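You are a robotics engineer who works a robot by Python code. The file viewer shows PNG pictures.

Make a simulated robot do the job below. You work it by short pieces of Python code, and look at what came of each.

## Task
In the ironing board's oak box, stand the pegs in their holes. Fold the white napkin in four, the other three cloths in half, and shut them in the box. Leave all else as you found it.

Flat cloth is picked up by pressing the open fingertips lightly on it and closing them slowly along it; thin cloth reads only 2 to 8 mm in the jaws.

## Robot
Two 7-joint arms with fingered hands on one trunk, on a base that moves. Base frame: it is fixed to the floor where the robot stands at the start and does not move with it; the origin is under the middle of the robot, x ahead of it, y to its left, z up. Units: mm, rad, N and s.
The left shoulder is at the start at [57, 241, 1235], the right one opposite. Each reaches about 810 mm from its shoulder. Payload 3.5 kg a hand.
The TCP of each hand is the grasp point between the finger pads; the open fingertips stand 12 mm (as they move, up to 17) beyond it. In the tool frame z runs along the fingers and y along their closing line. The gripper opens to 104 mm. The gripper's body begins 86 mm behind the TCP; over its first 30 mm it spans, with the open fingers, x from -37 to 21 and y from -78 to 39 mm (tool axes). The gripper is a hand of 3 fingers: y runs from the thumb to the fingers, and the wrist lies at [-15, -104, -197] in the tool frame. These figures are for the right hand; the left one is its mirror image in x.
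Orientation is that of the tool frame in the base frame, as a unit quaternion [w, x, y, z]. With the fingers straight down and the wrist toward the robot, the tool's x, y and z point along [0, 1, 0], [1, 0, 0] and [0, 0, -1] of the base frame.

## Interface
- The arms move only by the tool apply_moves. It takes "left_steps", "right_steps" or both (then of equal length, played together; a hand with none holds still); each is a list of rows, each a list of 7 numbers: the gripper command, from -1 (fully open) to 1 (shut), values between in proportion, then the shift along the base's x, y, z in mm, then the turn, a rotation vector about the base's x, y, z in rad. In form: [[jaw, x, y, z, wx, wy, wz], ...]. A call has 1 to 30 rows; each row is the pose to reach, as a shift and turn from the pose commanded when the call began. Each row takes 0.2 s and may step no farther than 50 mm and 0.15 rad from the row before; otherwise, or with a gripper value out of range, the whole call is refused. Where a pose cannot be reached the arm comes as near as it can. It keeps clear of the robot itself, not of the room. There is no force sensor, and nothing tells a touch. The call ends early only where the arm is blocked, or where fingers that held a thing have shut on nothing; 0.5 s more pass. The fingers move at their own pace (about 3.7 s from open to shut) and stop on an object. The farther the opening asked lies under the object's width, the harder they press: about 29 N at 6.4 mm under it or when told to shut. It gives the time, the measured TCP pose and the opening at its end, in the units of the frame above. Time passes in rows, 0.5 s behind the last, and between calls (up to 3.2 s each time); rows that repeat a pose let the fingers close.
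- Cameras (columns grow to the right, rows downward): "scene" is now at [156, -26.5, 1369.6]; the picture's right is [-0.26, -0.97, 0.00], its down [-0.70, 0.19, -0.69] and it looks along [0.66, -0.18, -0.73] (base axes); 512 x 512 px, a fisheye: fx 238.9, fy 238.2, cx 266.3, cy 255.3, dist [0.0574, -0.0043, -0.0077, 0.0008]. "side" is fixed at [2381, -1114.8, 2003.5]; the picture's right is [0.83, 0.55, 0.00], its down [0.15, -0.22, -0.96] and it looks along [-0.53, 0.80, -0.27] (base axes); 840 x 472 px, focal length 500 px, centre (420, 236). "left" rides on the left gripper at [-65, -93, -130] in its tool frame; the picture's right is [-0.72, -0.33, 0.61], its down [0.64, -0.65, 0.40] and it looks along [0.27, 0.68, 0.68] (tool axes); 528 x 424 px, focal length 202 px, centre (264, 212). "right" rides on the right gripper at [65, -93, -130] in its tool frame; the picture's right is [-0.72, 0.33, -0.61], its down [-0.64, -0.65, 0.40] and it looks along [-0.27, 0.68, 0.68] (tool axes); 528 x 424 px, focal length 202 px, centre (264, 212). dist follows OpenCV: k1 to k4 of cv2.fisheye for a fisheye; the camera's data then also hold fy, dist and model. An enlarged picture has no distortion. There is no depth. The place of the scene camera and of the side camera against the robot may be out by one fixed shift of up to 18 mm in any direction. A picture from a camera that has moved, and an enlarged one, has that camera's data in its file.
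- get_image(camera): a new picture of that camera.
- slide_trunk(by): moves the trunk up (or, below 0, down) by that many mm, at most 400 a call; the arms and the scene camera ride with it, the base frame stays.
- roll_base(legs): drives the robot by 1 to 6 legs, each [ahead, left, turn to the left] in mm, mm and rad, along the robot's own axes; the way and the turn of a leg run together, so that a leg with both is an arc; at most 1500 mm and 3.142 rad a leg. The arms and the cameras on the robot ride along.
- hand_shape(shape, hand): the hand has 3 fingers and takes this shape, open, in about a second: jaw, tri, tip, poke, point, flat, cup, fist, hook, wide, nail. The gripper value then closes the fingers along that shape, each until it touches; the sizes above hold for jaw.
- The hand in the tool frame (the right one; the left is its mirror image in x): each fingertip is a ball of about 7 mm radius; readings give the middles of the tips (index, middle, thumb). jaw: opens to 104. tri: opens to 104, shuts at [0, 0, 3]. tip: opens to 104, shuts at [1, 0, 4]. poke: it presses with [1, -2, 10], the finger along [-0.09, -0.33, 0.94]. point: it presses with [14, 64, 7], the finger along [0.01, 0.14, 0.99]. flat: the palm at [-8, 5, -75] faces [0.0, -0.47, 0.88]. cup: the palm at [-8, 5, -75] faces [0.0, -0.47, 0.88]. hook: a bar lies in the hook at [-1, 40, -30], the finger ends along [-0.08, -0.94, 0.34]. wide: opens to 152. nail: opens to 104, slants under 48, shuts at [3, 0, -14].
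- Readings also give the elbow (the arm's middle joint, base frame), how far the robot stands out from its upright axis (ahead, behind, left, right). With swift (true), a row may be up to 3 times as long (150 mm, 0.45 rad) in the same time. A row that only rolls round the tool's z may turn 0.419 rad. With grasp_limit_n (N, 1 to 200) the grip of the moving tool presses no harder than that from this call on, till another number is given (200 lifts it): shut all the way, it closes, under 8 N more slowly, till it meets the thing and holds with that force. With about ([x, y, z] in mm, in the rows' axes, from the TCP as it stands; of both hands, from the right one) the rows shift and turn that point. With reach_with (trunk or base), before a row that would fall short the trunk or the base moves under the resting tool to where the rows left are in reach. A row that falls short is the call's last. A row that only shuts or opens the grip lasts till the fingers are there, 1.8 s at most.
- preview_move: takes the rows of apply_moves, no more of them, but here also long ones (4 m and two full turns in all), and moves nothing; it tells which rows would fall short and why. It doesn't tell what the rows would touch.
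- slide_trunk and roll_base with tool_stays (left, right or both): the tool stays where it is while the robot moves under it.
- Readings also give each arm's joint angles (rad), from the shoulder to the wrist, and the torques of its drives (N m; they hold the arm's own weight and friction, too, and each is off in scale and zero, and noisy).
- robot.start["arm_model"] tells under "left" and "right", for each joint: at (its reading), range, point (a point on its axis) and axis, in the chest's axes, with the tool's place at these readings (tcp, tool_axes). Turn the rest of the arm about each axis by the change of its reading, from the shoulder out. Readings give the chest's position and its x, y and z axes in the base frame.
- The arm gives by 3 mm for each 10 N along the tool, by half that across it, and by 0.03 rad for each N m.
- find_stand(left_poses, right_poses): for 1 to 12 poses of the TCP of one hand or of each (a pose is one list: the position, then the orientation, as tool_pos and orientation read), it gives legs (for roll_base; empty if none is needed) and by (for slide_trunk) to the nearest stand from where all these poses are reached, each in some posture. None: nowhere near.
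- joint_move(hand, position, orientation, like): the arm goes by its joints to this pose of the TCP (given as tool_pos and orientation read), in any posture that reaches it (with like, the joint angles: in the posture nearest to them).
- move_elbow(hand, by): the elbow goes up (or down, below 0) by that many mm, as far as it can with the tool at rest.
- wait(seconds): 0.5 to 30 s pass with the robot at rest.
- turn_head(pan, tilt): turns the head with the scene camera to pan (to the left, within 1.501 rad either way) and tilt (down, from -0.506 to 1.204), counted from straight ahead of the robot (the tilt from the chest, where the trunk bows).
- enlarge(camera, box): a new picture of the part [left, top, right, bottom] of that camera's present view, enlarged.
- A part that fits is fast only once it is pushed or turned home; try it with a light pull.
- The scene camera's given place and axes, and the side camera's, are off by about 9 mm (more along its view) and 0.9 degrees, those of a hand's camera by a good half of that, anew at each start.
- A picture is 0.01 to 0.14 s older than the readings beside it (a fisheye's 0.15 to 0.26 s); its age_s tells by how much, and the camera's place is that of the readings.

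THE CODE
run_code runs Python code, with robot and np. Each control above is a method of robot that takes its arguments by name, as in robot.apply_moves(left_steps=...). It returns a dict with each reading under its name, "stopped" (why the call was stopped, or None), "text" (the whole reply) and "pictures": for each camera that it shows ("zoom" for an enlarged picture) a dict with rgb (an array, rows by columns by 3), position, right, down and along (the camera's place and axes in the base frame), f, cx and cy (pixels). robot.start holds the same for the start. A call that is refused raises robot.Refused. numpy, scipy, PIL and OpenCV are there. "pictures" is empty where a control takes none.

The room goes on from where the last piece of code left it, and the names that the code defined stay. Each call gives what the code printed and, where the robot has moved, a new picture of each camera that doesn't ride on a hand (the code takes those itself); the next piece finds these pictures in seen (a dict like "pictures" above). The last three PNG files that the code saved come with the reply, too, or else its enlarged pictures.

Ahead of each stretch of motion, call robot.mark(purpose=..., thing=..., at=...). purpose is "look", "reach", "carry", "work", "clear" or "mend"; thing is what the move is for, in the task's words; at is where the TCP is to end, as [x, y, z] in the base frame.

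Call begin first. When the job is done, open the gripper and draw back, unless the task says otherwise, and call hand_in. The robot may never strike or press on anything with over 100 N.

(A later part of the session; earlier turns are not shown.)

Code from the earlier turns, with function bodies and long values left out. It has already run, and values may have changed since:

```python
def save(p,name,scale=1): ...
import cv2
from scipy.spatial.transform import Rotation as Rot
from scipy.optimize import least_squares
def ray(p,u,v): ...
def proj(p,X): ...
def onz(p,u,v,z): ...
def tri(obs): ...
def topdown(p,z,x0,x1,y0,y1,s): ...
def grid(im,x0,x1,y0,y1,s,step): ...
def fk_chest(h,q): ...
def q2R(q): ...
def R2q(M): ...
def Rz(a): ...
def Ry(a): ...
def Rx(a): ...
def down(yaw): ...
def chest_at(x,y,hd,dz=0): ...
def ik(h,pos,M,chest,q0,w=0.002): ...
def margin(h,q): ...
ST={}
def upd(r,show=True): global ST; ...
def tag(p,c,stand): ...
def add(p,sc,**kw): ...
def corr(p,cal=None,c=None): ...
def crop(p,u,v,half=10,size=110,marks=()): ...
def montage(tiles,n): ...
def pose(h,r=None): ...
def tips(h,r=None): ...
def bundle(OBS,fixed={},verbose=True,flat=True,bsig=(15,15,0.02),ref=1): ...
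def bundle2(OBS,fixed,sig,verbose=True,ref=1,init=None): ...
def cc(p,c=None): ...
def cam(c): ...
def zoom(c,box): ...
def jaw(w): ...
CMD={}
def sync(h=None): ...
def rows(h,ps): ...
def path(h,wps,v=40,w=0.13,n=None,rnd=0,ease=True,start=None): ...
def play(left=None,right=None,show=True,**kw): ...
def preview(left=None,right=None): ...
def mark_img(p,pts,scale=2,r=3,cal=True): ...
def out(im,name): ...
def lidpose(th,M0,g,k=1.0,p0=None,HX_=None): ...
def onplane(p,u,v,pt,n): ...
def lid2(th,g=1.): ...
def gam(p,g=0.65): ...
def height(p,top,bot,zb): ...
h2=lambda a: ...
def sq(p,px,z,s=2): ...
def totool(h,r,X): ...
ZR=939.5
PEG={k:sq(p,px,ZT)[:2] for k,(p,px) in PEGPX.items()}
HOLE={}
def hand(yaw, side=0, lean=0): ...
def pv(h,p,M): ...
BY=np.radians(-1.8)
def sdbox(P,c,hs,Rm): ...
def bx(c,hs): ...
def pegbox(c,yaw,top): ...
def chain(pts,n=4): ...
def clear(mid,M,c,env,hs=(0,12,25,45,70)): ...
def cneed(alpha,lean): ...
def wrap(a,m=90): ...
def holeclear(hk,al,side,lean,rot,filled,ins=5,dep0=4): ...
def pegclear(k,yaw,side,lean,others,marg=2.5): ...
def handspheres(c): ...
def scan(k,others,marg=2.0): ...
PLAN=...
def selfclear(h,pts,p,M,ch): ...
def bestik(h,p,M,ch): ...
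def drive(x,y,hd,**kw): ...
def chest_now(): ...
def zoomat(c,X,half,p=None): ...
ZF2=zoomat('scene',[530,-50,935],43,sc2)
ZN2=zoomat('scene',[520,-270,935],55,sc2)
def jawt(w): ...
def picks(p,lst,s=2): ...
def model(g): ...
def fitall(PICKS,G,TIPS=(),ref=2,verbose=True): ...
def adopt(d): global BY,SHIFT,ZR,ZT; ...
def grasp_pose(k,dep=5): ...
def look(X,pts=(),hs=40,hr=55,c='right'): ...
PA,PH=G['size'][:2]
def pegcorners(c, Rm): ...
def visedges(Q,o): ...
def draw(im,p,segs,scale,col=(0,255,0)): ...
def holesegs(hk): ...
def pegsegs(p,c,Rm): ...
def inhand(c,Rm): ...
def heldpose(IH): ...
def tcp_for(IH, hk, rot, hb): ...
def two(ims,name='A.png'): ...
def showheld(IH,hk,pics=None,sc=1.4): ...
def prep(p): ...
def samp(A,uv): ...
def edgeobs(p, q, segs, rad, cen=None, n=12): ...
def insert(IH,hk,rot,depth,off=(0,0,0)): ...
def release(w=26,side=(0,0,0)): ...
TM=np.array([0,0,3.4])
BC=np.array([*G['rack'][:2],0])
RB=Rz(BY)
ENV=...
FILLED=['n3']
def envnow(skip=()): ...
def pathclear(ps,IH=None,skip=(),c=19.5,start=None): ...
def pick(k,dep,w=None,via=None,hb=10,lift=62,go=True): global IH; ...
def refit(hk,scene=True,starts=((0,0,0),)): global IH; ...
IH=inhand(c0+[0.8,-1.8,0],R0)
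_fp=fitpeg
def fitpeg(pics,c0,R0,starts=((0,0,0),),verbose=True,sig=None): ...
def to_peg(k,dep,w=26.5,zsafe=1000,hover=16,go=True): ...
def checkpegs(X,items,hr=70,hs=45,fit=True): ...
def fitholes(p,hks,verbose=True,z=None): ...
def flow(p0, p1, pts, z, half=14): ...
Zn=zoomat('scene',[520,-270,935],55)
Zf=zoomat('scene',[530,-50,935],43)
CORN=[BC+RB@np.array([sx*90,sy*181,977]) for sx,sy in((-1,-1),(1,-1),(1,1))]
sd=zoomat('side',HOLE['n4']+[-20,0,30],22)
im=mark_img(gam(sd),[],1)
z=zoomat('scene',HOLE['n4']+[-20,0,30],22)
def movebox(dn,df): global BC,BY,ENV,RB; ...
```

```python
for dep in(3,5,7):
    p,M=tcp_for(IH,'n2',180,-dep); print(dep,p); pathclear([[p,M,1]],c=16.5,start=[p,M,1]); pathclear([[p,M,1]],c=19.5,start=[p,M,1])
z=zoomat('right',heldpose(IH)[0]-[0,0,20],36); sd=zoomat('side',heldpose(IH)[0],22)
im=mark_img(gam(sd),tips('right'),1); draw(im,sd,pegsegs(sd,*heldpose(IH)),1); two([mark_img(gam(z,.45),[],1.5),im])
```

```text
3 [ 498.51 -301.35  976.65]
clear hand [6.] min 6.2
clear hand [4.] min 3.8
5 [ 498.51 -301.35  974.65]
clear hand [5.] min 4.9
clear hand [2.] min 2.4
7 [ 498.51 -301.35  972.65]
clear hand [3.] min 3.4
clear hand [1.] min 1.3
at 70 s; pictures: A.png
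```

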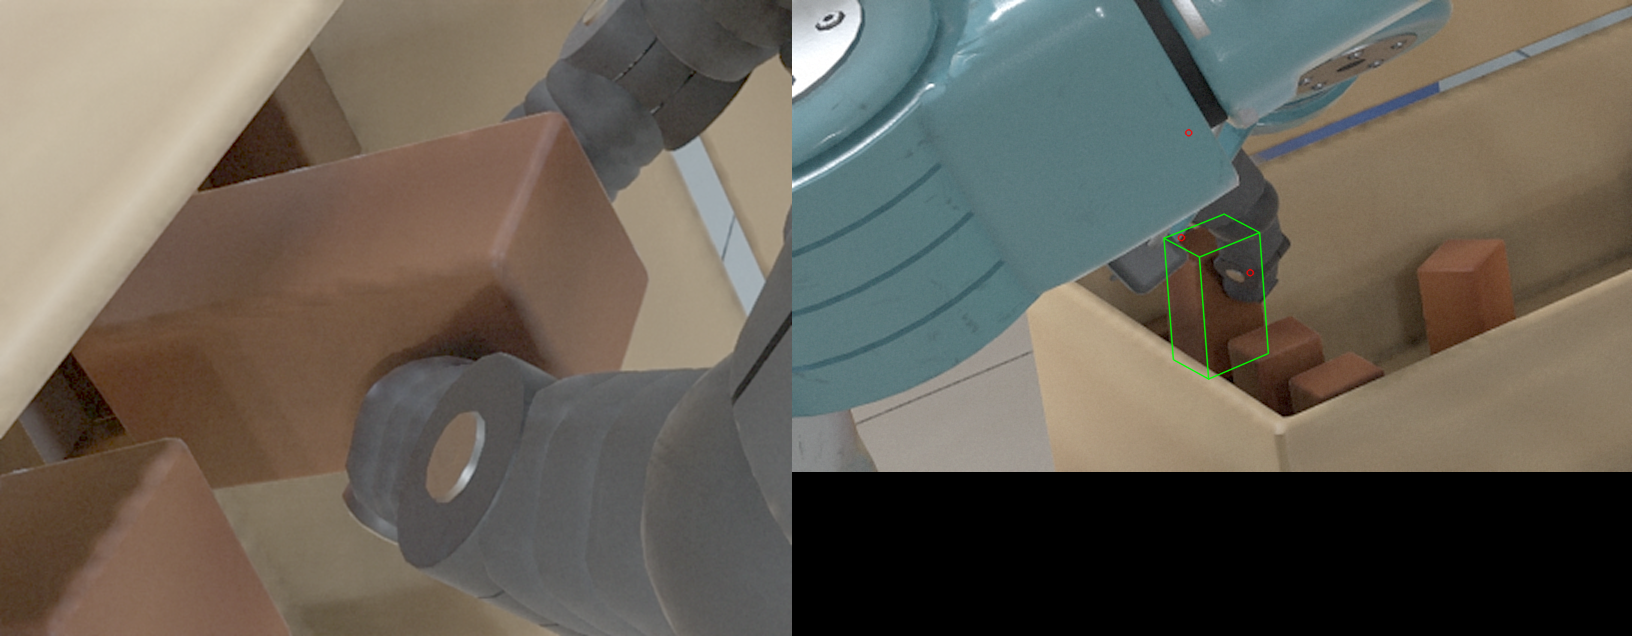

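```python
def settle(hk,rot,hb=3,scene=True):
    p1,M1=tcp_for(IH,hk,rot,hb); robot.mark(purpose='carry',thing='peg',at=[float(a) for a in p1-[0,0,hb+6]])
    play(right=path('right',[[p1,M1,1.]],v=8,w=0.08),show=False); return refit(hk,scene)
def insert(IH,hk,rot,depth,scene=True):
    p1,M1=tcp_for(IH,hk,rot,2); p2,_=tcp_for(IH,hk,rot,-depth); e=CMD['right'][0]-pose('right')[0]; e[2]=0; p1=p1+e*.7; p2=p2+e*.7
    n=int(np.ceil((depth+2)/4.))
    play(right=[[p1,M1,1.]]+[[p1+(p2-p1)*(i+1)/n,M1,1.] for i in range(n)])
    c0,R0=heldpose(IH); X=c0-R0[:,2]*PH*.5; pics=(zoomat('right',X,48),zoomat('scene',X,40))
    c,Rm=fitpeg(pics if scene else pics[:1],c0,R0); b=c-Rm[:,2]*PH-HOLE[hk]; print('foot vs hole',b); showheld(IH,hk,pics,1.2)
    return (np.linalg.norm(c-c0)<2.5 and b[2]<-depth+2.5 and pose('right')[0][2]-p2[2]<1.0)
pics=settle('n2',180)
c,Rm=heldpose(IH)
if np.linalg.norm((c-Rm[:,2]*PH-HOLE['n2'])[:2])<1.8: print(insert(IH,'n2',180,5))
```

```text
peg fit score 63/105 top shift [ 0.69 -0.52  0.17] bottom shift [ 0.29 -1.    0.18] turn [-0.57  0.47  0.35]
foot vs hole [ 0.3  -0.89  3.92]
t 71.6 right [ 497.8 -301.   974.1] err [ 0.12 -0.07 -0.37] [ 0.1  0.  -0. ] w 20.2 q [1.991, 0.337, -2.239, 2.309, 0.239, -0.7, 1.211] elb [837.0, -241.0, 1308.0] chest [606.8, -615.6, 1235.9]
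peg fit score 53/88 top shift [-0.8   0.98 -0.21] bottom shift [-0.77  1.59 -0.21] turn [ 0.74 -0.05  2.25]
foot vs hole [-0.87  1.38 -5.58]
True
at 72 s; pictures: scene, side, A.png
```

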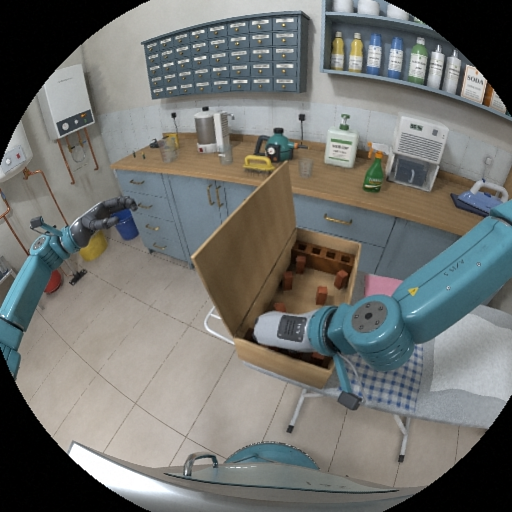

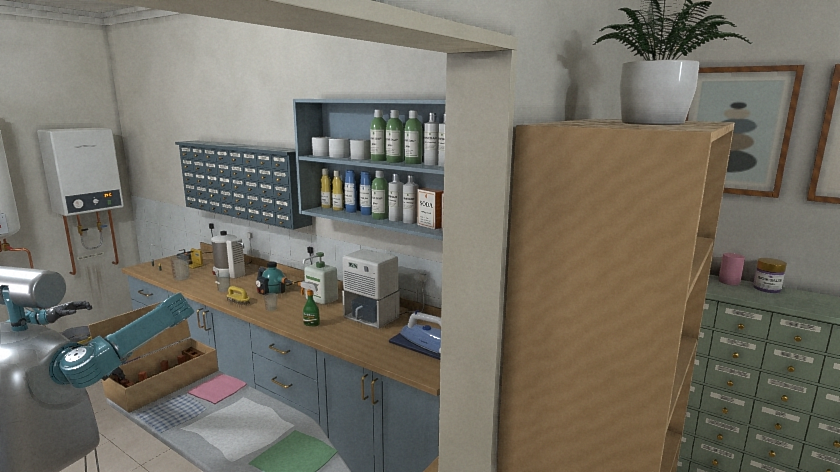

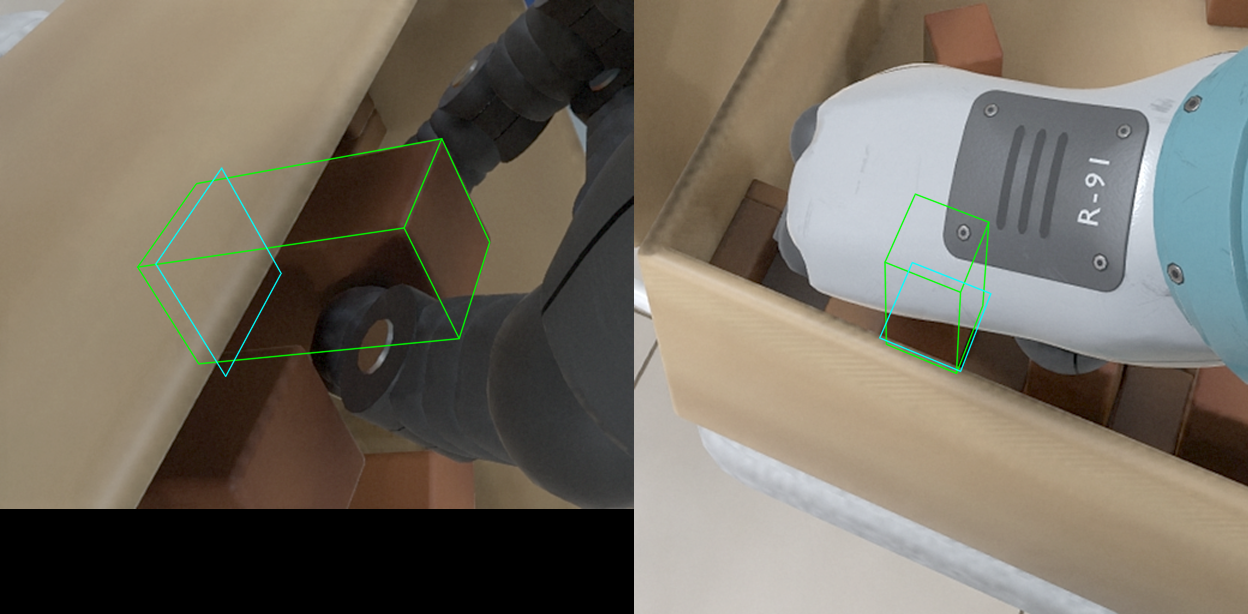

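```python
release(24); FILLED.append('n2')
if to_peg('E',3,w=27,zsafe=1000):
    checkpegs([490,-255,950],['E','n2','n3','n4'],hr=85,hs=55,fit=False)
    Zf=zoomat('scene',[530,-50,935],43); fitholes(Zf,['f1','f2','f3','f4']); Zn=zoomat('scene',[520,-270,935],55); fitholes(Zn,['n1'])
    fitpeg([zoomat('right',PEG['E'][0],55)],PEG['E'][0],Rz(np.radians(PEG['E'][1])))
```

```text
clear hand [15. 16. 17. 19. 24. 23. 22. 22. 21. 21. 19. 14.  9.] min 8.0
clear hand [12.] min 11.6
t 75.5 right [ 476.8 -205.4  950.5] err [-0.11  0.17 -0.25] [ 0.2  0.4 -0.2] w 27.4 q [1.789, 0.412, -2.065, 1.901, 0.757, -0.665, 1.754] elb [855.0, -233.0, 1254.0] chest [606.8, -615.8, 1236.8]
[[0.5, 20.7, 4.0], [-9.3, -5.2, -47.2], [0.2, -20.8, 3.4]] 27.4
holes ['f1', 'f2', 'f3', 'f4'] scene shift [-0.06 -0.53] inliers 136 / 144
holes ['n1'] scene shift [-0.06 -0.08] inliers 36 / 36
peg fit score 53/63 top shift [-0.84 -1.07  0.  ] bottom shift [-0.47 -1.43  0.  ] turn [-0.43 -0.45 -0.49]
at 75 s; pictures: scene, side, A.png
```

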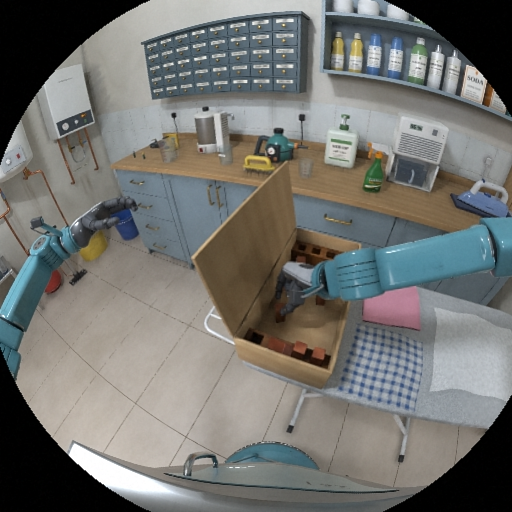

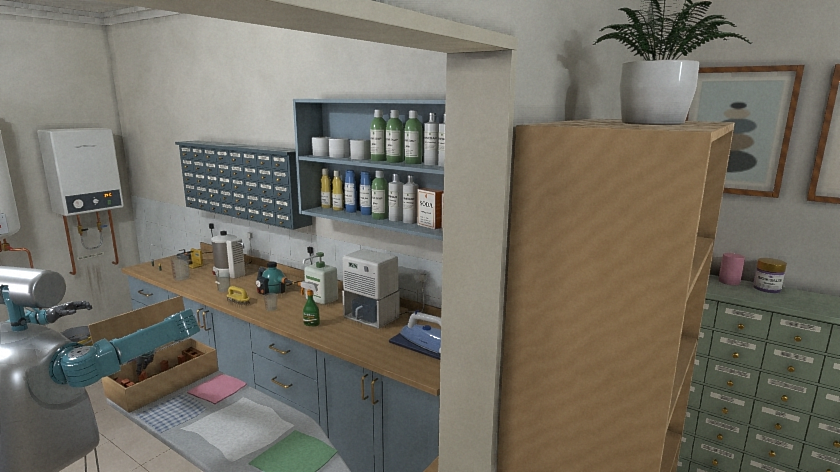

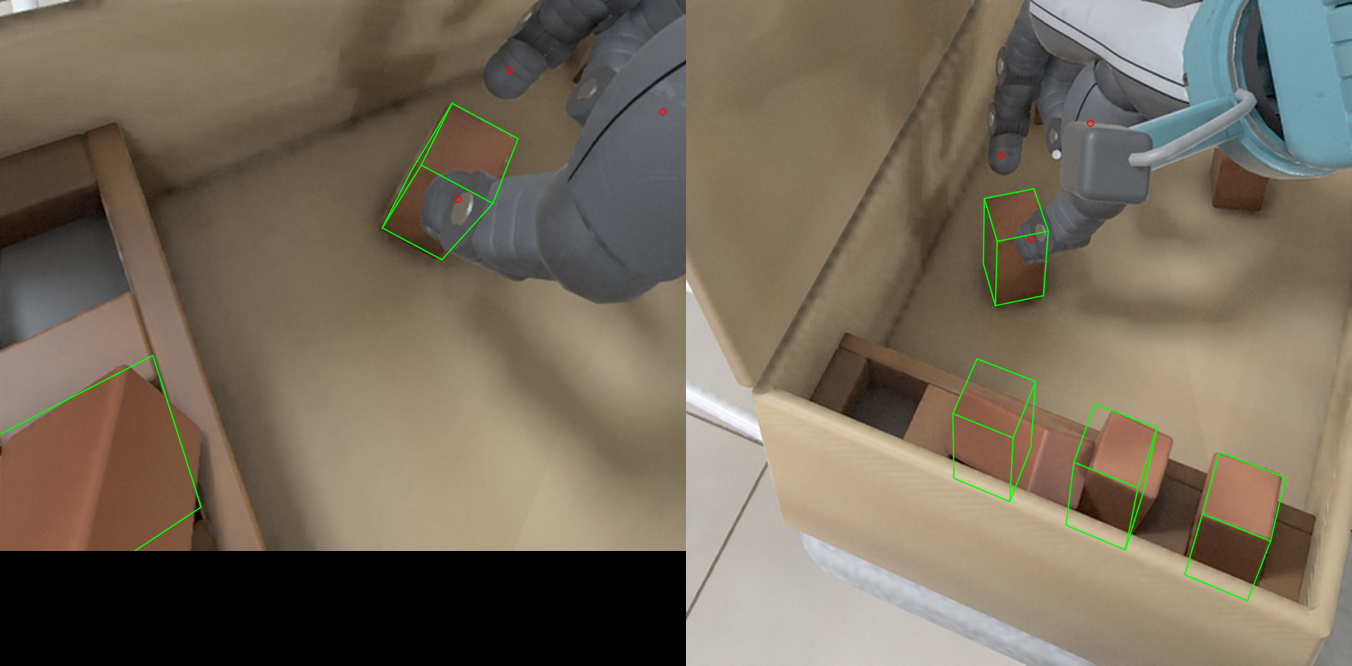

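```python
X=HOLE['n2']+[18,0,15]
m1=zoomat('scene',X,24); m2=zoomat('right',X,110); m3=zoomat('side',X,18)
save(gam(m1),'A.png',2); save(gam(m2),'B.png',2); save(gam(m3),'C.png')
```

```text
at 75 s; pictures: A.png, B.png, C.png
```

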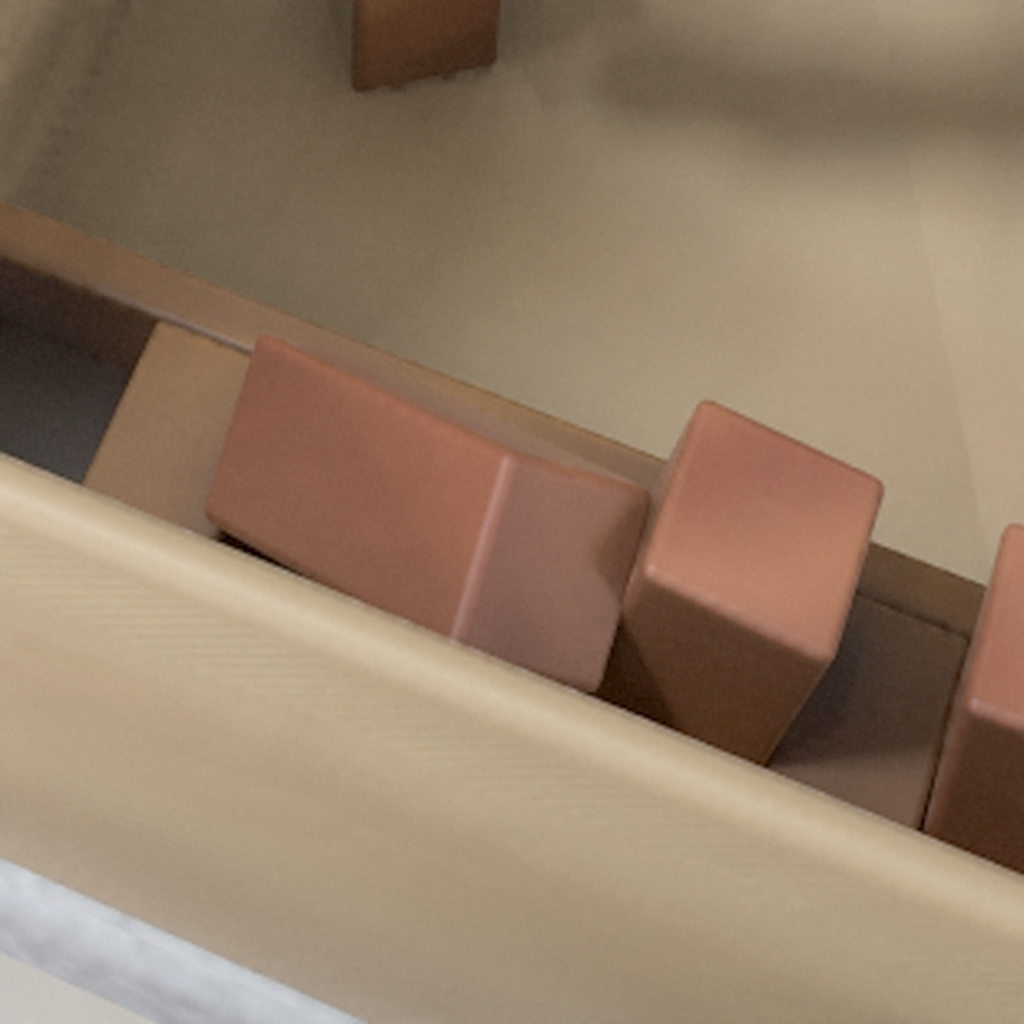

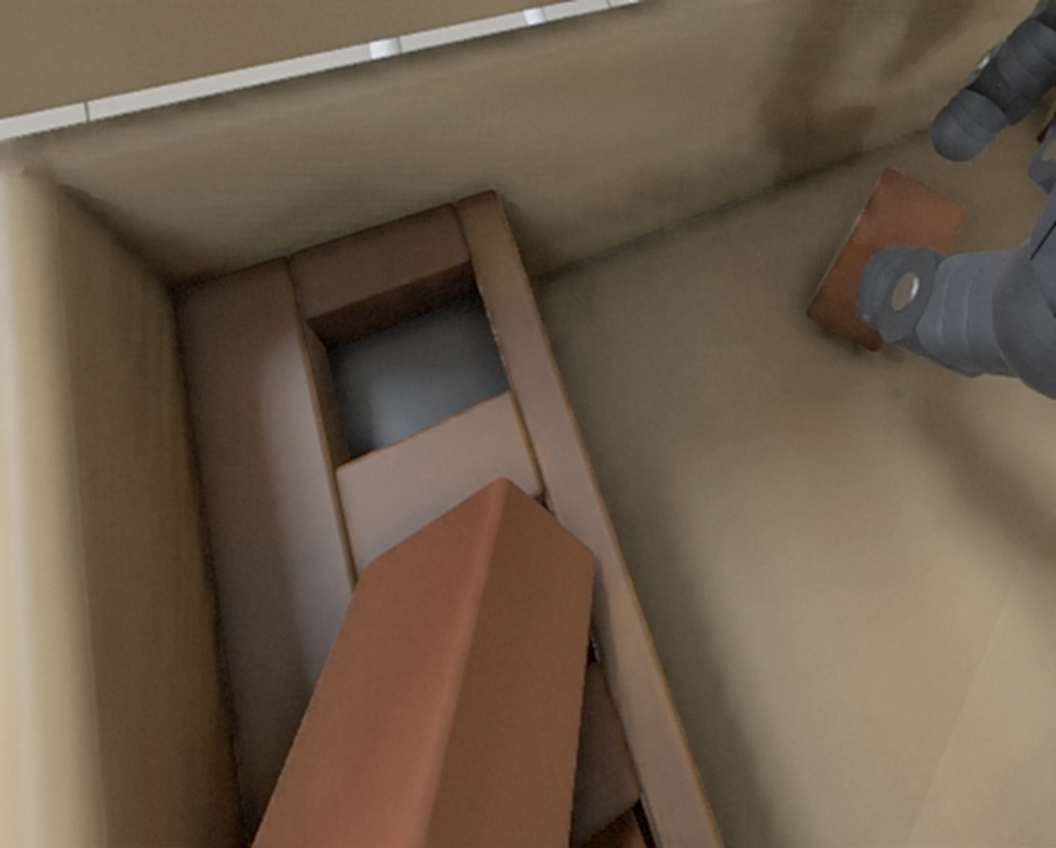

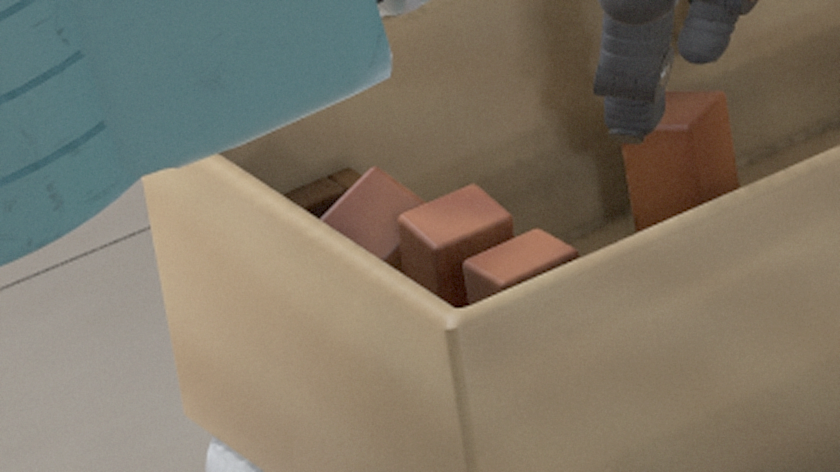

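```python
def pnp(obs,c0,R0):
    def P(x): return c0+x[:3],Rot.from_rotvec(x[3:]).as_matrix()@R0
    s=least_squares(lambda x:np.concatenate([proj(cc(p),pegcorners(*P(x))[i])[0]-np.array(uv)/2 for p,i,uv in obs]),np.zeros(6),x_scale=[1,1,1,.02,.02,.02]); print('pnp rms',np.sqrt(np.mean(s.fun**2))); return P(s.x)
cF,RF=pnp([(m1,5,(261,336)),(m1,6,(205,518)),(m1,1,(510,453)),(m1,0,(651,491)),(m1,3,(596,693)),(m2,5,(503,476)),(m2,6,(362,572)),(m2,4,(597,557))],HOLE['n2']+[25,0,25],Ry(0.8))
print(cF,np.degrees(Rot.from_matrix(RF).as_rotvec())); print((pegcorners(cF,RF)-HOLE['n2'])@RB)
c3,R3=pnp([(m1,1,(703,399)),(m1,0,(885,482)),(m1,3,(832,662)),(m1,2,(641,571))],HOLE['n3']+[4,0,33],Ry(0.15)); print((c3-HOLE['n3'])@RB,np.degrees(Rot.from_matrix(R3).as_rotvec()))
```

```text
pnp rms 0.750626887995826
[ 527.66 -316.1   970.06] [28.91 45.9  11.98]
[[ 35.25  -0.64  30.93]
 [ 21.06  -8.86  44.33]
 [ 21.51 -27.11  33.6 ]
 [ 35.7  -18.89  20.21]
 [ -0.19  14.94   2.94]
 [-14.38   6.72  16.34]
 [-13.94 -11.53   5.61]
 [  0.25  -3.31  -7.78]]
pnp rms 0.37466486604994076
[ 6.22 -2.42 36.89] [-1.33  7.71 -2.04]
at 75 s; pictures: none, as the robot has not moved
```

```python
FILLED.remove('n2'); EXTRA=[(cF-RF[:,2]*PH/2,np.array([10.6,10.6,23.9]),RF)]
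_envnow=envnow
def envnow(skip=()): return _envnow(skip)+([] if 'X' in skip else EXTRA)
PLAN['E']=(124,20,0,'f4',90); PLAN['D']=(105,20,0,'n1',90)
PEG['E']=(PEG['E'][0]+[-0.4,-0.5,0],PEG['E'][1])
for k in('f1','f2','f3','f4'): HOLE[k]=HOLE[k]+[0,-0.3,0]
if pick('E',3,lift=66):
    pics=refit('f4'); fitholes(zoomat('scene',[530,-50,935],43),['f1','f2','f3'])
```

```text
clear hand [13. 12. 12. 12.] min 12.0
clear hand [14. 16. 21. 30. 41. 52. 63. 59. 58. 57. 50. 41. 30. 17. 12.] min 11.7
clear peg  [23. 23. 24. 28. 39. 44. 29. 20. 22. 31. 22. 19. 17. 14. 10.] min 9.8
t 77.8 right [ 476.6 -205.6  934.6] err [ 0.08  0.49 -0.15] [0.2 0.3 0.3] w 19.8 q [1.738, 0.408, -2.059, 1.883, 0.705, -0.674, 1.772] elb [854.0, -233.0, 1239.0] chest [606.9, -615.8, 1236.8]
[[0.4, 15.9, 4.6], [-8.8, -4.0, -54.0], [-0.1, -15.7, 2.1]]
t 81.3 right [594.8  -2.6 995.6] err [-0.34  0.25 -0.16] [0.4 0.2 0.3] w 19.1 q [1.892, 0.553, -2.103, 1.538, 1.044, -0.737, 1.747] elb [899.0, -242.0, 1278.0] chest [606.8, -615.6, 1236.3]
peg fit score 100/142 top shift [-0.16 -0.36  0.01] bottom shift [-0.72 -0.96  0.02] turn [-0.72  0.68  0.81]
foot vs hole [-1.43 -0.97 10.01]
holes ['f1', 'f2', 'f3'] scene shift [ 0.05 -0.64] inliers 143 / 144
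at 81 s; pictures: scene, side, A.png
```

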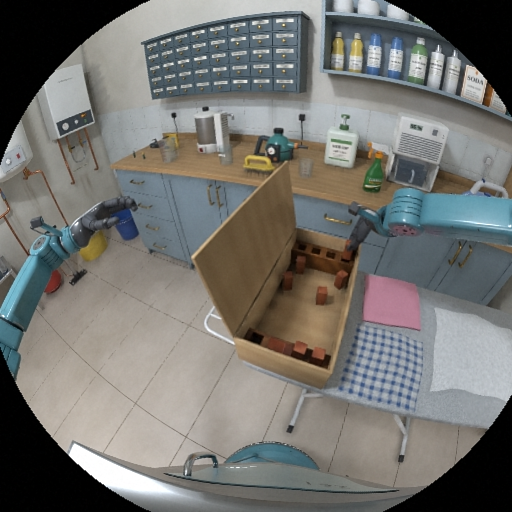

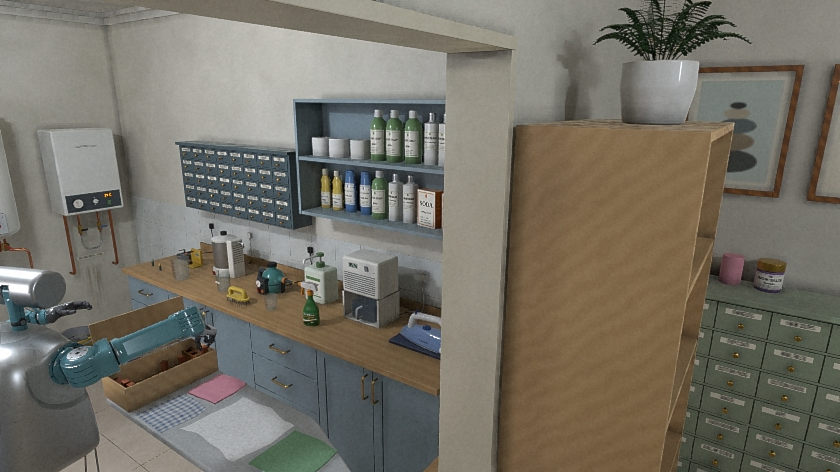

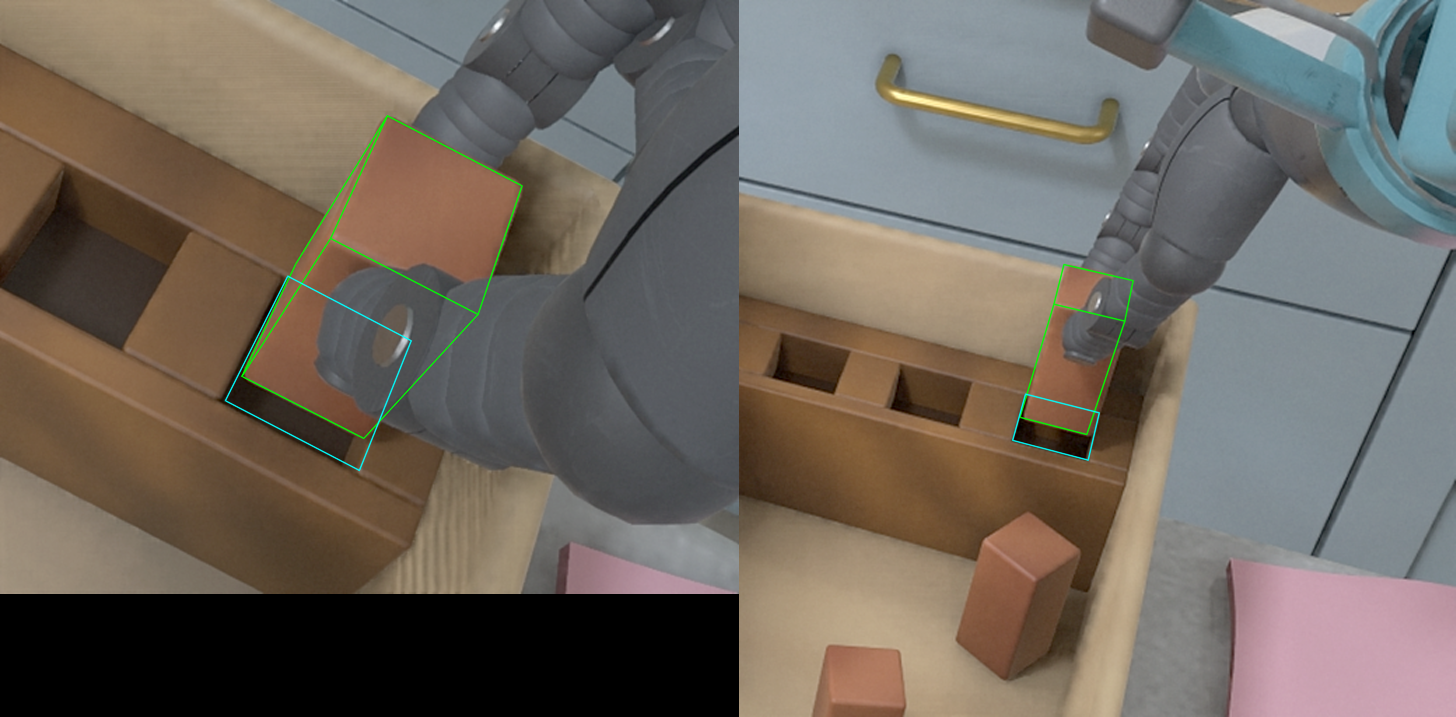

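```python
for k in('f1','f2','f3','f4'): HOLE[k]=HOLE[k]+[0,-0.3,0]
def insert(IH,hk,rot,depth,scene=True,tilt=(0,0)):
    p1,M1=tcp_for(IH,hk,rot,2.5); p2,_=tcp_for(IH,hk,rot,-depth); e=CMD['right'][0]-pose('right')[0]; e[2]=0; p1=p1+e*.7; p2=p2+e*.7
    Rt=Rot.from_rotvec(np.radians([-tilt[1],tilt[0],0])).as_matrix(); T=lambda p,z:HOLE[hk]+[0,0,z]+Rt@(p-HOLE[hk]-[0,0,z]); p1=T(p1,2.5); p2=T(p2,-depth/2); M1=Rt@M1
    n=int(np.ceil((depth+2.5)/4.)); robot.mark(purpose='carry',thing='peg',at=[float(a) for a in p2])
    pre=path('right',[[p1,M1,1.]],v=6,w=.06,ease=False)
    if len(pre)>1: pre[0][0][:2]=p1[:2]*.8+pre[0][0][:2]*.2
    play(right=pre+[[p1+(p2-p1)*(i+1)/n,M1,1.] for i in range(n)])
    c0,R0=heldpose(IH); X=c0-R0[:,2]*PH*.5; pics=(zoomat('right',X,48),zoomat('scene',X,30))
    c,Rm=fitpeg(pics if scene else pics[:1],c0,R0); b=c-Rm[:,2]*PH-HOLE[hk]; print('foot vs hole',b); showheld(IH,hk,pics,1.2)
    return (np.linalg.norm(c-c0)<2 and b[2]<-depth+2 and pose('right')[0][2]-p2[2]<1.0)
print(insert(IH,'f4',90,8,tilt=(0,-4)))
```

```text
t 82.6 right [596.2  -5.8 977.4] err [ 0.31 -0.11 -0.15] [ 0.1 -0.  -0.2] w 19.1 q [1.838, 0.564, -2.098, 1.602, 0.801, -0.791, 1.929] elb [901.0, -241.1, 1263.0] chest [606.9, -615.6, 1236.3]
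peg fit score 94/142 top shift [ 0.11  0.17 -0.05] bottom shift [-0.54  3.03  0.25] turn [ 3.44  0.8  -0.11]
foot vs hole [ 0.05  3.11 -7.9 ]
True
at 83 s; pictures: scene, side, A.png
```

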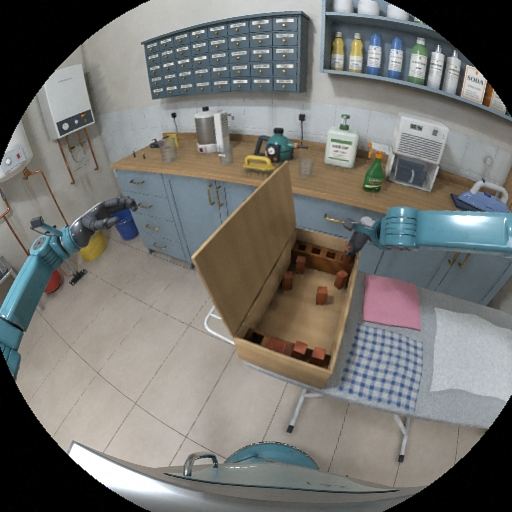

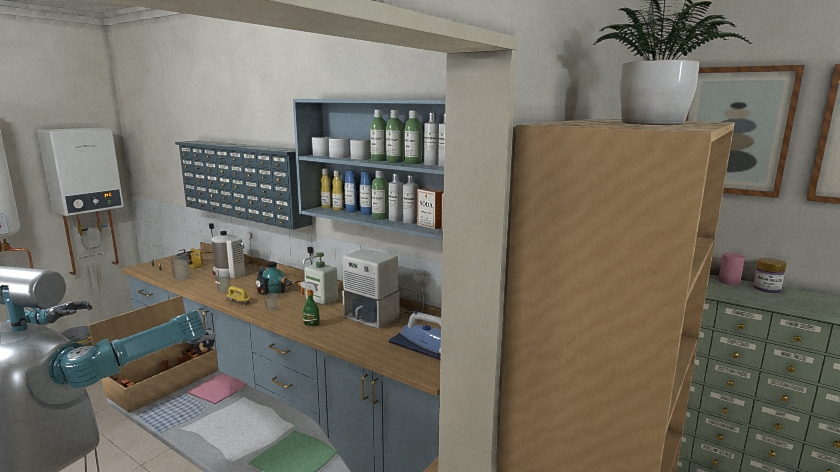

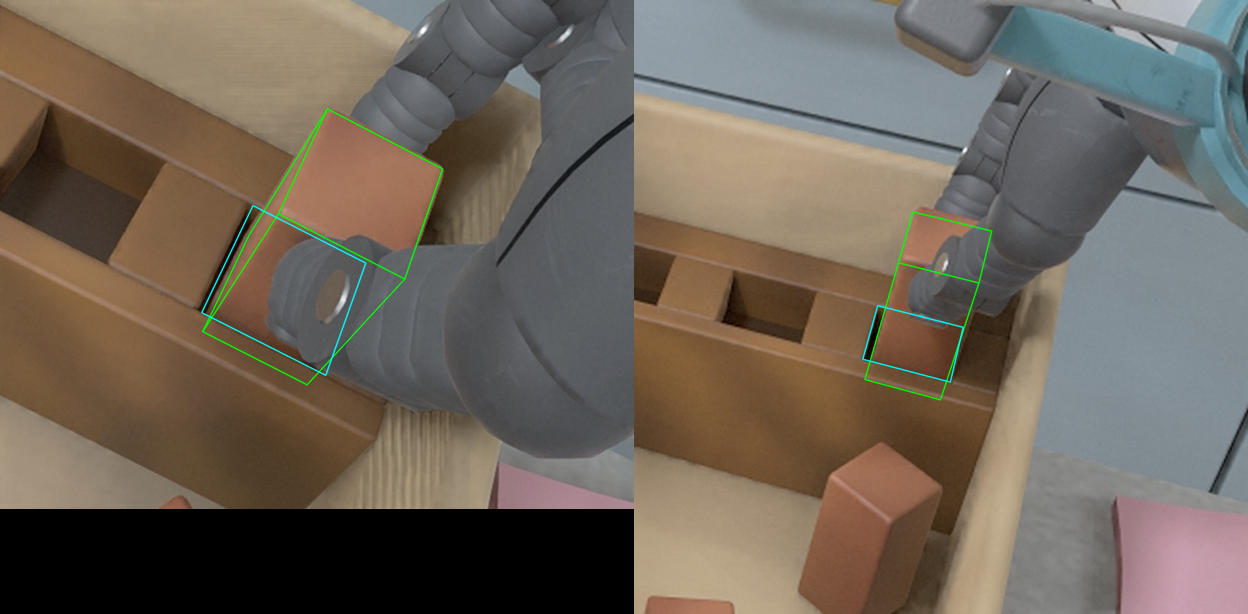

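```python
release(23.5); FILLED.append('f4')
pics=(zoomat('right',HOLE['f4']+[0,0,20],48),zoomat('scene',HOLE['f4']+[0,0,20],30)); _fp(pics,HOLE['f4']+[0,0,33],Rz(BY))
m1b=zoomat('scene',X,24)
cF2,RF2=_fp([m1b,m2],cF,RF)
two([mark_img(gam(pics[0]),[],1.2),draw(mark_img(gam(m1b),[],1.2),m1b,pegsegs(m1b,cF,RF),1.2)])
def hs2(c):
    S=handspheres(c).copy(); S[np.abs(S[:,2]-3.2)<1,2]+=1.5; return S
n3box=(c3-R3[:,2]*PH/2,np.array([10.6,10.6,23.9]),R3)
envF=ENV+[n3box,pegbox(HOLE['n4'],-2,ZR+33)]
def mendgrasp(t,beta,gam_,side,y0):
    # peg frame: thumb on the +x/+y edge, index on the -x face
    e=np.array([10.6,10.6,0]) if y0 is None else np.array([10.6,y0,0]); 
    n=np.array([np.cos(beta),np.sin(beta),0]); dz=np.tan(gam_)*21.2/np.cos(beta)
    cf=np.array([-10.6,e[1]-21.2*np.tan(beta),t-PH-dz/2]); ct=e+[0,0,t-PH+dz/2]
    bt=ct+6.3*(n if y0 is None else np.array([1,0,0])); bi=cf+[-6.3,0,0]; c=np.linalg.norm(bi-bt)/2; y=(bi-bt)/2/c
    up=np.array([0,0,1.])-y*y[2]; up/=np.linalg.norm(up); z=-up; Mp=np.stack([np.cross(y,z),y,z],1)@Ry(np.radians(side)); mid=(bi+bt)/2
    return mid-Mp@TM,Mp,c
def cl(p,M,c,env,ups=(0,)):
    S=hs2(c); P=S[:,:3]@M.T+p; P=np.vstack([P+u*(np.array([0,0,1.])-M[:,2])/2 for u in ups]); return min((sdbox(P,*e)-np.tile(S[:,3],len(ups))).min() for e in env)
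res=[]
for t in(24,27,30,33,36):
  for beta in(15,22,28):
    for g in(-10,0,10):
      for side in range(10,61,10):
        pp,Mp,c=mendgrasp(t,np.radians(beta),np.radians(g),side,None); p=cF+RF@pp; M=RF@Mp
        a=cl(p,M,c+2,envF,(0,8,16,30,50))
        R1=Rz(BY); b=cl(HOLE['n2']+[0,0,PH-10]+R1@pp,R1@Mp,c+2,envF); b2=cl(HOLE['f2']+[0,0,PH-10]+R1@pp,R1@Mp,c+2,ENV)
        res.append((a,b,b2,t,beta,g,side,c))
res=np.array(res); print(res[np.argsort(-res[:,0])[:8]]); print(res[np.argsort(-np.minimum(res[:,0],res[:,1]))[:6]])
```

```text
peg fit score 92/127 top shift [-0.8  -0.71 -0.44] bottom shift [-1.23  0.59 -0.42] turn [ 1.56  0.51 -0.11]
peg fit score 115/162 top shift [-0.31  0.11  0.55] bottom shift [-0.14  0.01  0.28] turn [-1.02  0.06 -0.67]
[[  5.12   3.97 -11.15  24.    22.     0.    60.    17.54]
 [  4.57   5.79 -12.79  24.    22.     0.    50.    17.54]
 [  4.5    5.94 -12.47  24.    15.     0.    60.    17.19]
 [  4.35   6.7  -11.42  27.    22.   -10.    60.    17.66]
 [  4.12   6.55 -12.38  27.    22.   -10.    50.    17.66]
 [  4.05   6.79 -12.26  27.    15.   -10.    60.    17.29]
 [  3.86   3.7  -11.42  24.    22.   -10.    60.    17.66]
 [  3.85   3.55 -12.38  24.    22.   -10.    50.    17.66]]
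[[  4.57   5.79 -12.79  24.    22.     0.    50.    17.54]
 [  4.5    5.94 -12.47  24.    15.     0.    60.    17.19]
 [  4.35   6.7  -11.42  27.    22.   -10.    60.    17.66]
 [  4.12   6.55 -12.38  27.    22.   -10.    50.    17.66]
 [  4.05   6.79 -12.26  27.    15.   -10.    60.    17.29]
 [  5.12   3.97 -11.15  24.    22.     0.    60.    17.54]]
at 84 s; pictures: scene, side, A.png
```

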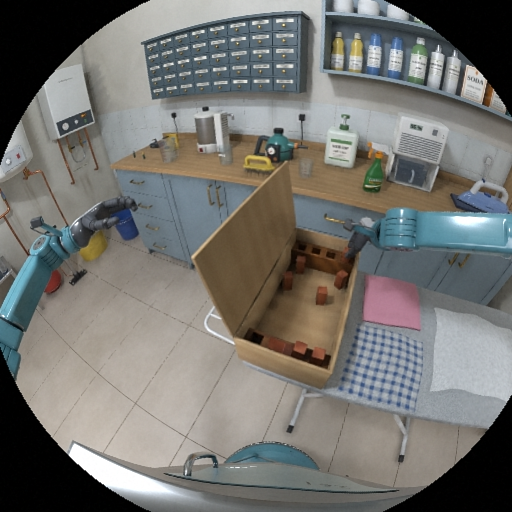

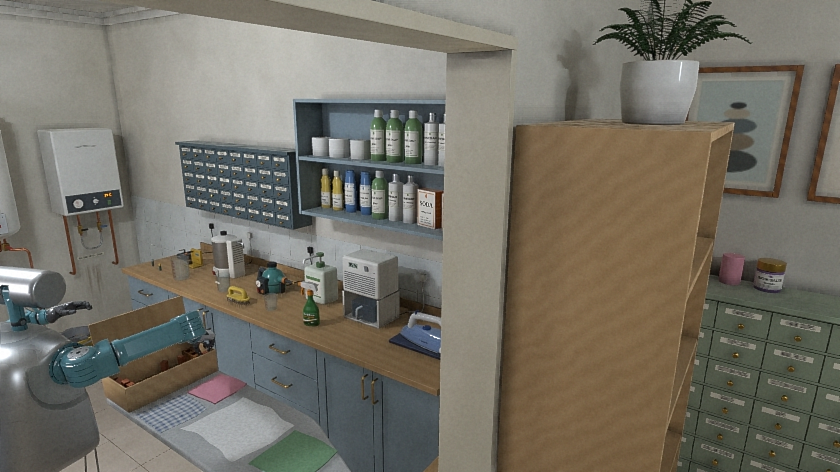

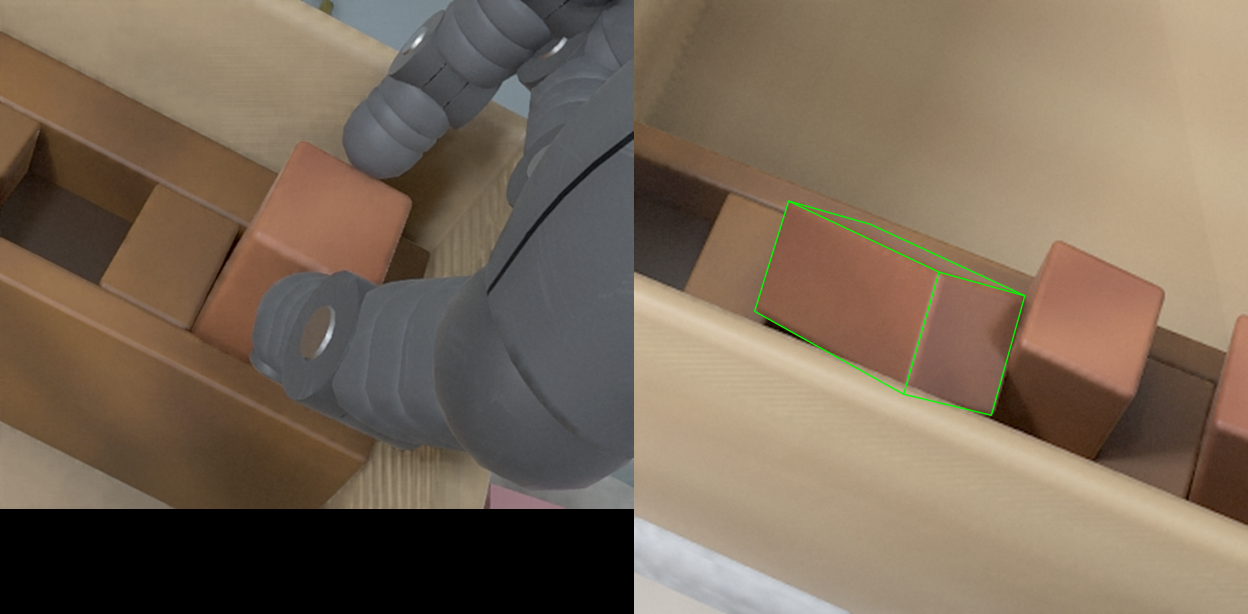

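```python
ch=chest_now(); q0=np.array(ST['right_joint angles'])
for t,beta,side,y0 in[(25,22,50,None),(25,18,50,8),(23,18,50,8),(23,12,50,6),(23,18,40,8),(23,12,60,6),(21,12,55,6),(23,6,60,4)]:
    pp,Mp,c=mendgrasp(t,np.radians(beta),0,side,y0); p=cF+RF@pp; M=RF@Mp; R1=Rz(BY); p2=HOLE['n2']+[0,0,PH-9]+R1@pp; M2=R1@Mp
    a=cl(p,M,c+2.5,envF,(0,8,16,30,50)); b=cl(p2,M2,c+2,envF); own=min((sdbox(hs2(c)[-13:,:3]@M.T+p,*EXTRA[0])-hs2(c)[-13:,3]))
    qa,e1,_,pa=ik('right',p,M,ch,q0); qb,e2,_,pb=ik('right',p2,M2,ch,qa)
    print((t,beta,side,y0),'clear %.1f %.1f own %.1f'%(a,b,own),'up',-M[:,2],-M2[:,2],'err %.1f %.1f'%(e1,e2),qa,qb,pa[5].round(),pb[5].round())
```

```text
(25, 22, 50, None) clear 3.8 7.8 own 18.3 up [0.31 0.31 0.9 ] [-0.21  0.74  0.64] err 0.0 0.0 [ 1.8   0.39 -2.24  1.6   0.04  0.82  1.15] [ 1.74 -0.01 -2.45  1.01  0.16  1.29  2.06] [ 631. -163. 1094.] [ 555. -108. 1071.]
(25, 18, 50, 8) clear 0.1 7.7 own 16.5 up [0.37 0.37 0.85] [-0.13  0.76  0.64] err 0.0 0.0 [ 1.73  0.45 -2.19  1.6   0.06  0.81  1.15] [ 1.78  0.07 -2.45  1.16  0.2   1.13  2.07] [ 646. -164. 1075.] [ 576. -118. 1071.]
(23, 18, 50, 8) clear 1.4 5.8 own 16.5 up [0.37 0.37 0.85] [-0.13  0.76  0.64] err 0.0 0.0 [ 1.72  0.44 -2.2   1.59  0.07  0.82  1.14] [ 1.77  0.07 -2.45  1.16  0.2   1.13  2.07] [ 645. -163. 1074.] [ 576. -118. 1069.]
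(23, 12, 50, 6) clear -0.4 5.8 own 16.3 up [0.41 0.39 0.83] [-0.07  0.76  0.64] err 0.0 0.0 [ 1.67  0.47 -2.16  1.6   0.08  0.81  1.14] [ 1.79  0.12 -2.44  1.24  0.21  1.05  2.08] [ 653. -164. 1063.] [ 588. -125. 1069.]
(23, 18, 40, 8) clear -0.2 5.7 own 13.7 up [0.48 0.23 0.85] [-0.11  0.63  0.77] err 0.0 0.0 [ 1.69  0.56 -2.14  1.76  0.04  0.61  1.03] [ 1.88  0.1  -2.46  1.35  0.17  0.92  2.  ] [ 667. -190. 1076.] [ 580. -141. 1096.]
(23, 12, 60, 6) clear 0.3 5.9 own 18.1 up [0.29 0.52 0.8 ] [-0.08  0.86  0.5 ] err 0.0 0.0 [ 1.66  0.36 -2.19  1.41  0.09  1.03  1.26] [ 1.67  0.08 -2.42  1.04  0.23  1.25  2.16] [ 629. -139. 1056.] [ 586. -107. 1039.]
(21, 12, 55, 6) clear -0.9 3.9 own 17.3 up [0.35 0.46 0.82] [-0.08  0.82  0.57] err 0.0 0.0 [ 1.67  0.41 -2.17  1.49  0.09  0.92  1.2 ] [ 1.72  0.1  -2.43  1.14  0.22  1.15  2.11] [ 640. -150. 1059.] [ 587. -115. 1052.]
(23, 6, 60, 4) clear -0.8 4.9 own 17.7 up [0.33 0.55 0.77] [-0.03  0.87  0.5 ] err 0.0 0.0 [ 1.61  0.4  -2.13  1.41  0.08  1.03  1.27] [ 1.68  0.14 -2.39  1.13  0.23  1.16  2.17] [ 638. -140. 1045.] [ 599. -114. 1039.]
at 84 s; pictures: none, as the robot has not moved
```

```python
EXTRA.append(n3box); FILLED.remove('n3')
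pp,Mp,cM=mendgrasp(25,np.radians(22),0,50,None); pp=pp+[0,-0.8,0]; pM=cF+RF@pp; MM=RF@Mp; ap=(np.array([0,0,1.])-MM[:,2]); ap/=np.linalg.norm(ap)
p0,M0,g0=CMD['right']
ps=path('right',[[p0+[0,0,28],M0,g0],[pM+ap*75,MM,jawt(26.5)],[pM+ap*22,MM,jawt(26.5)]],v=30,w=.135,rnd=.5)
a=pathclear(ps[1:],start=ps[0])[0]; r=preview(right=ps[:30])
if a>1 and 'every row' in r['text']:
    robot.mark(purpose='mend',thing='tipped peg',at=[float(x) for x in pM]); play(right=ps); print(ST['right_fingertips'])
    pics=(zoomat('right',cF-RF[:,2]*24,55),zoomat('scene',cF-RF[:,2]*24,30)); _fp(pics,cF,RF)
    two([draw(mark_img(gam(p),list(tips('right'))+list(tips('right')[[0,2]]-ap*22),1.4),p,pegsegs(p,cF,RF),1.4) for p in pics])
```

```text
clear hand [23. 28. 30. 31. 33. 35. 37. 39. 41. 43. 45. 47. 50. 53. 57. 61. 52. 44. 28.  7.  5.] min 5.2
every row is in reach
right fingertips at the last pose, as now bent (base frame): [[502.0, -310.0, 989.0], [530.0, -271.0, 1032.0], [527.0, -287.0, 973.0]]
t 88.6 right [ 515.5 -298.   984.5] err [-0.04 -0.23 -0.22] [-0.1 -0.   0.2] w 26.0 q [1.852, 0.407, -2.241, 1.625, 0.047, 0.838, 1.175] elb [857.0, -235.0, 1268.0] chest [606.9, -615.9, 1237.1]
[[0.6, 20.0, 4.7], [-9.3, -4.1, -47.0], [0.1, -21.0, 3.7]]
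peg fit score 111/162 top shift [-0.28  0.4   0.09] bottom shift [ 0.39  0.47 -0.69] turn [-0.59 -1.01 -0.6 ]
at 89 s; pictures: scene, side, A.png
```

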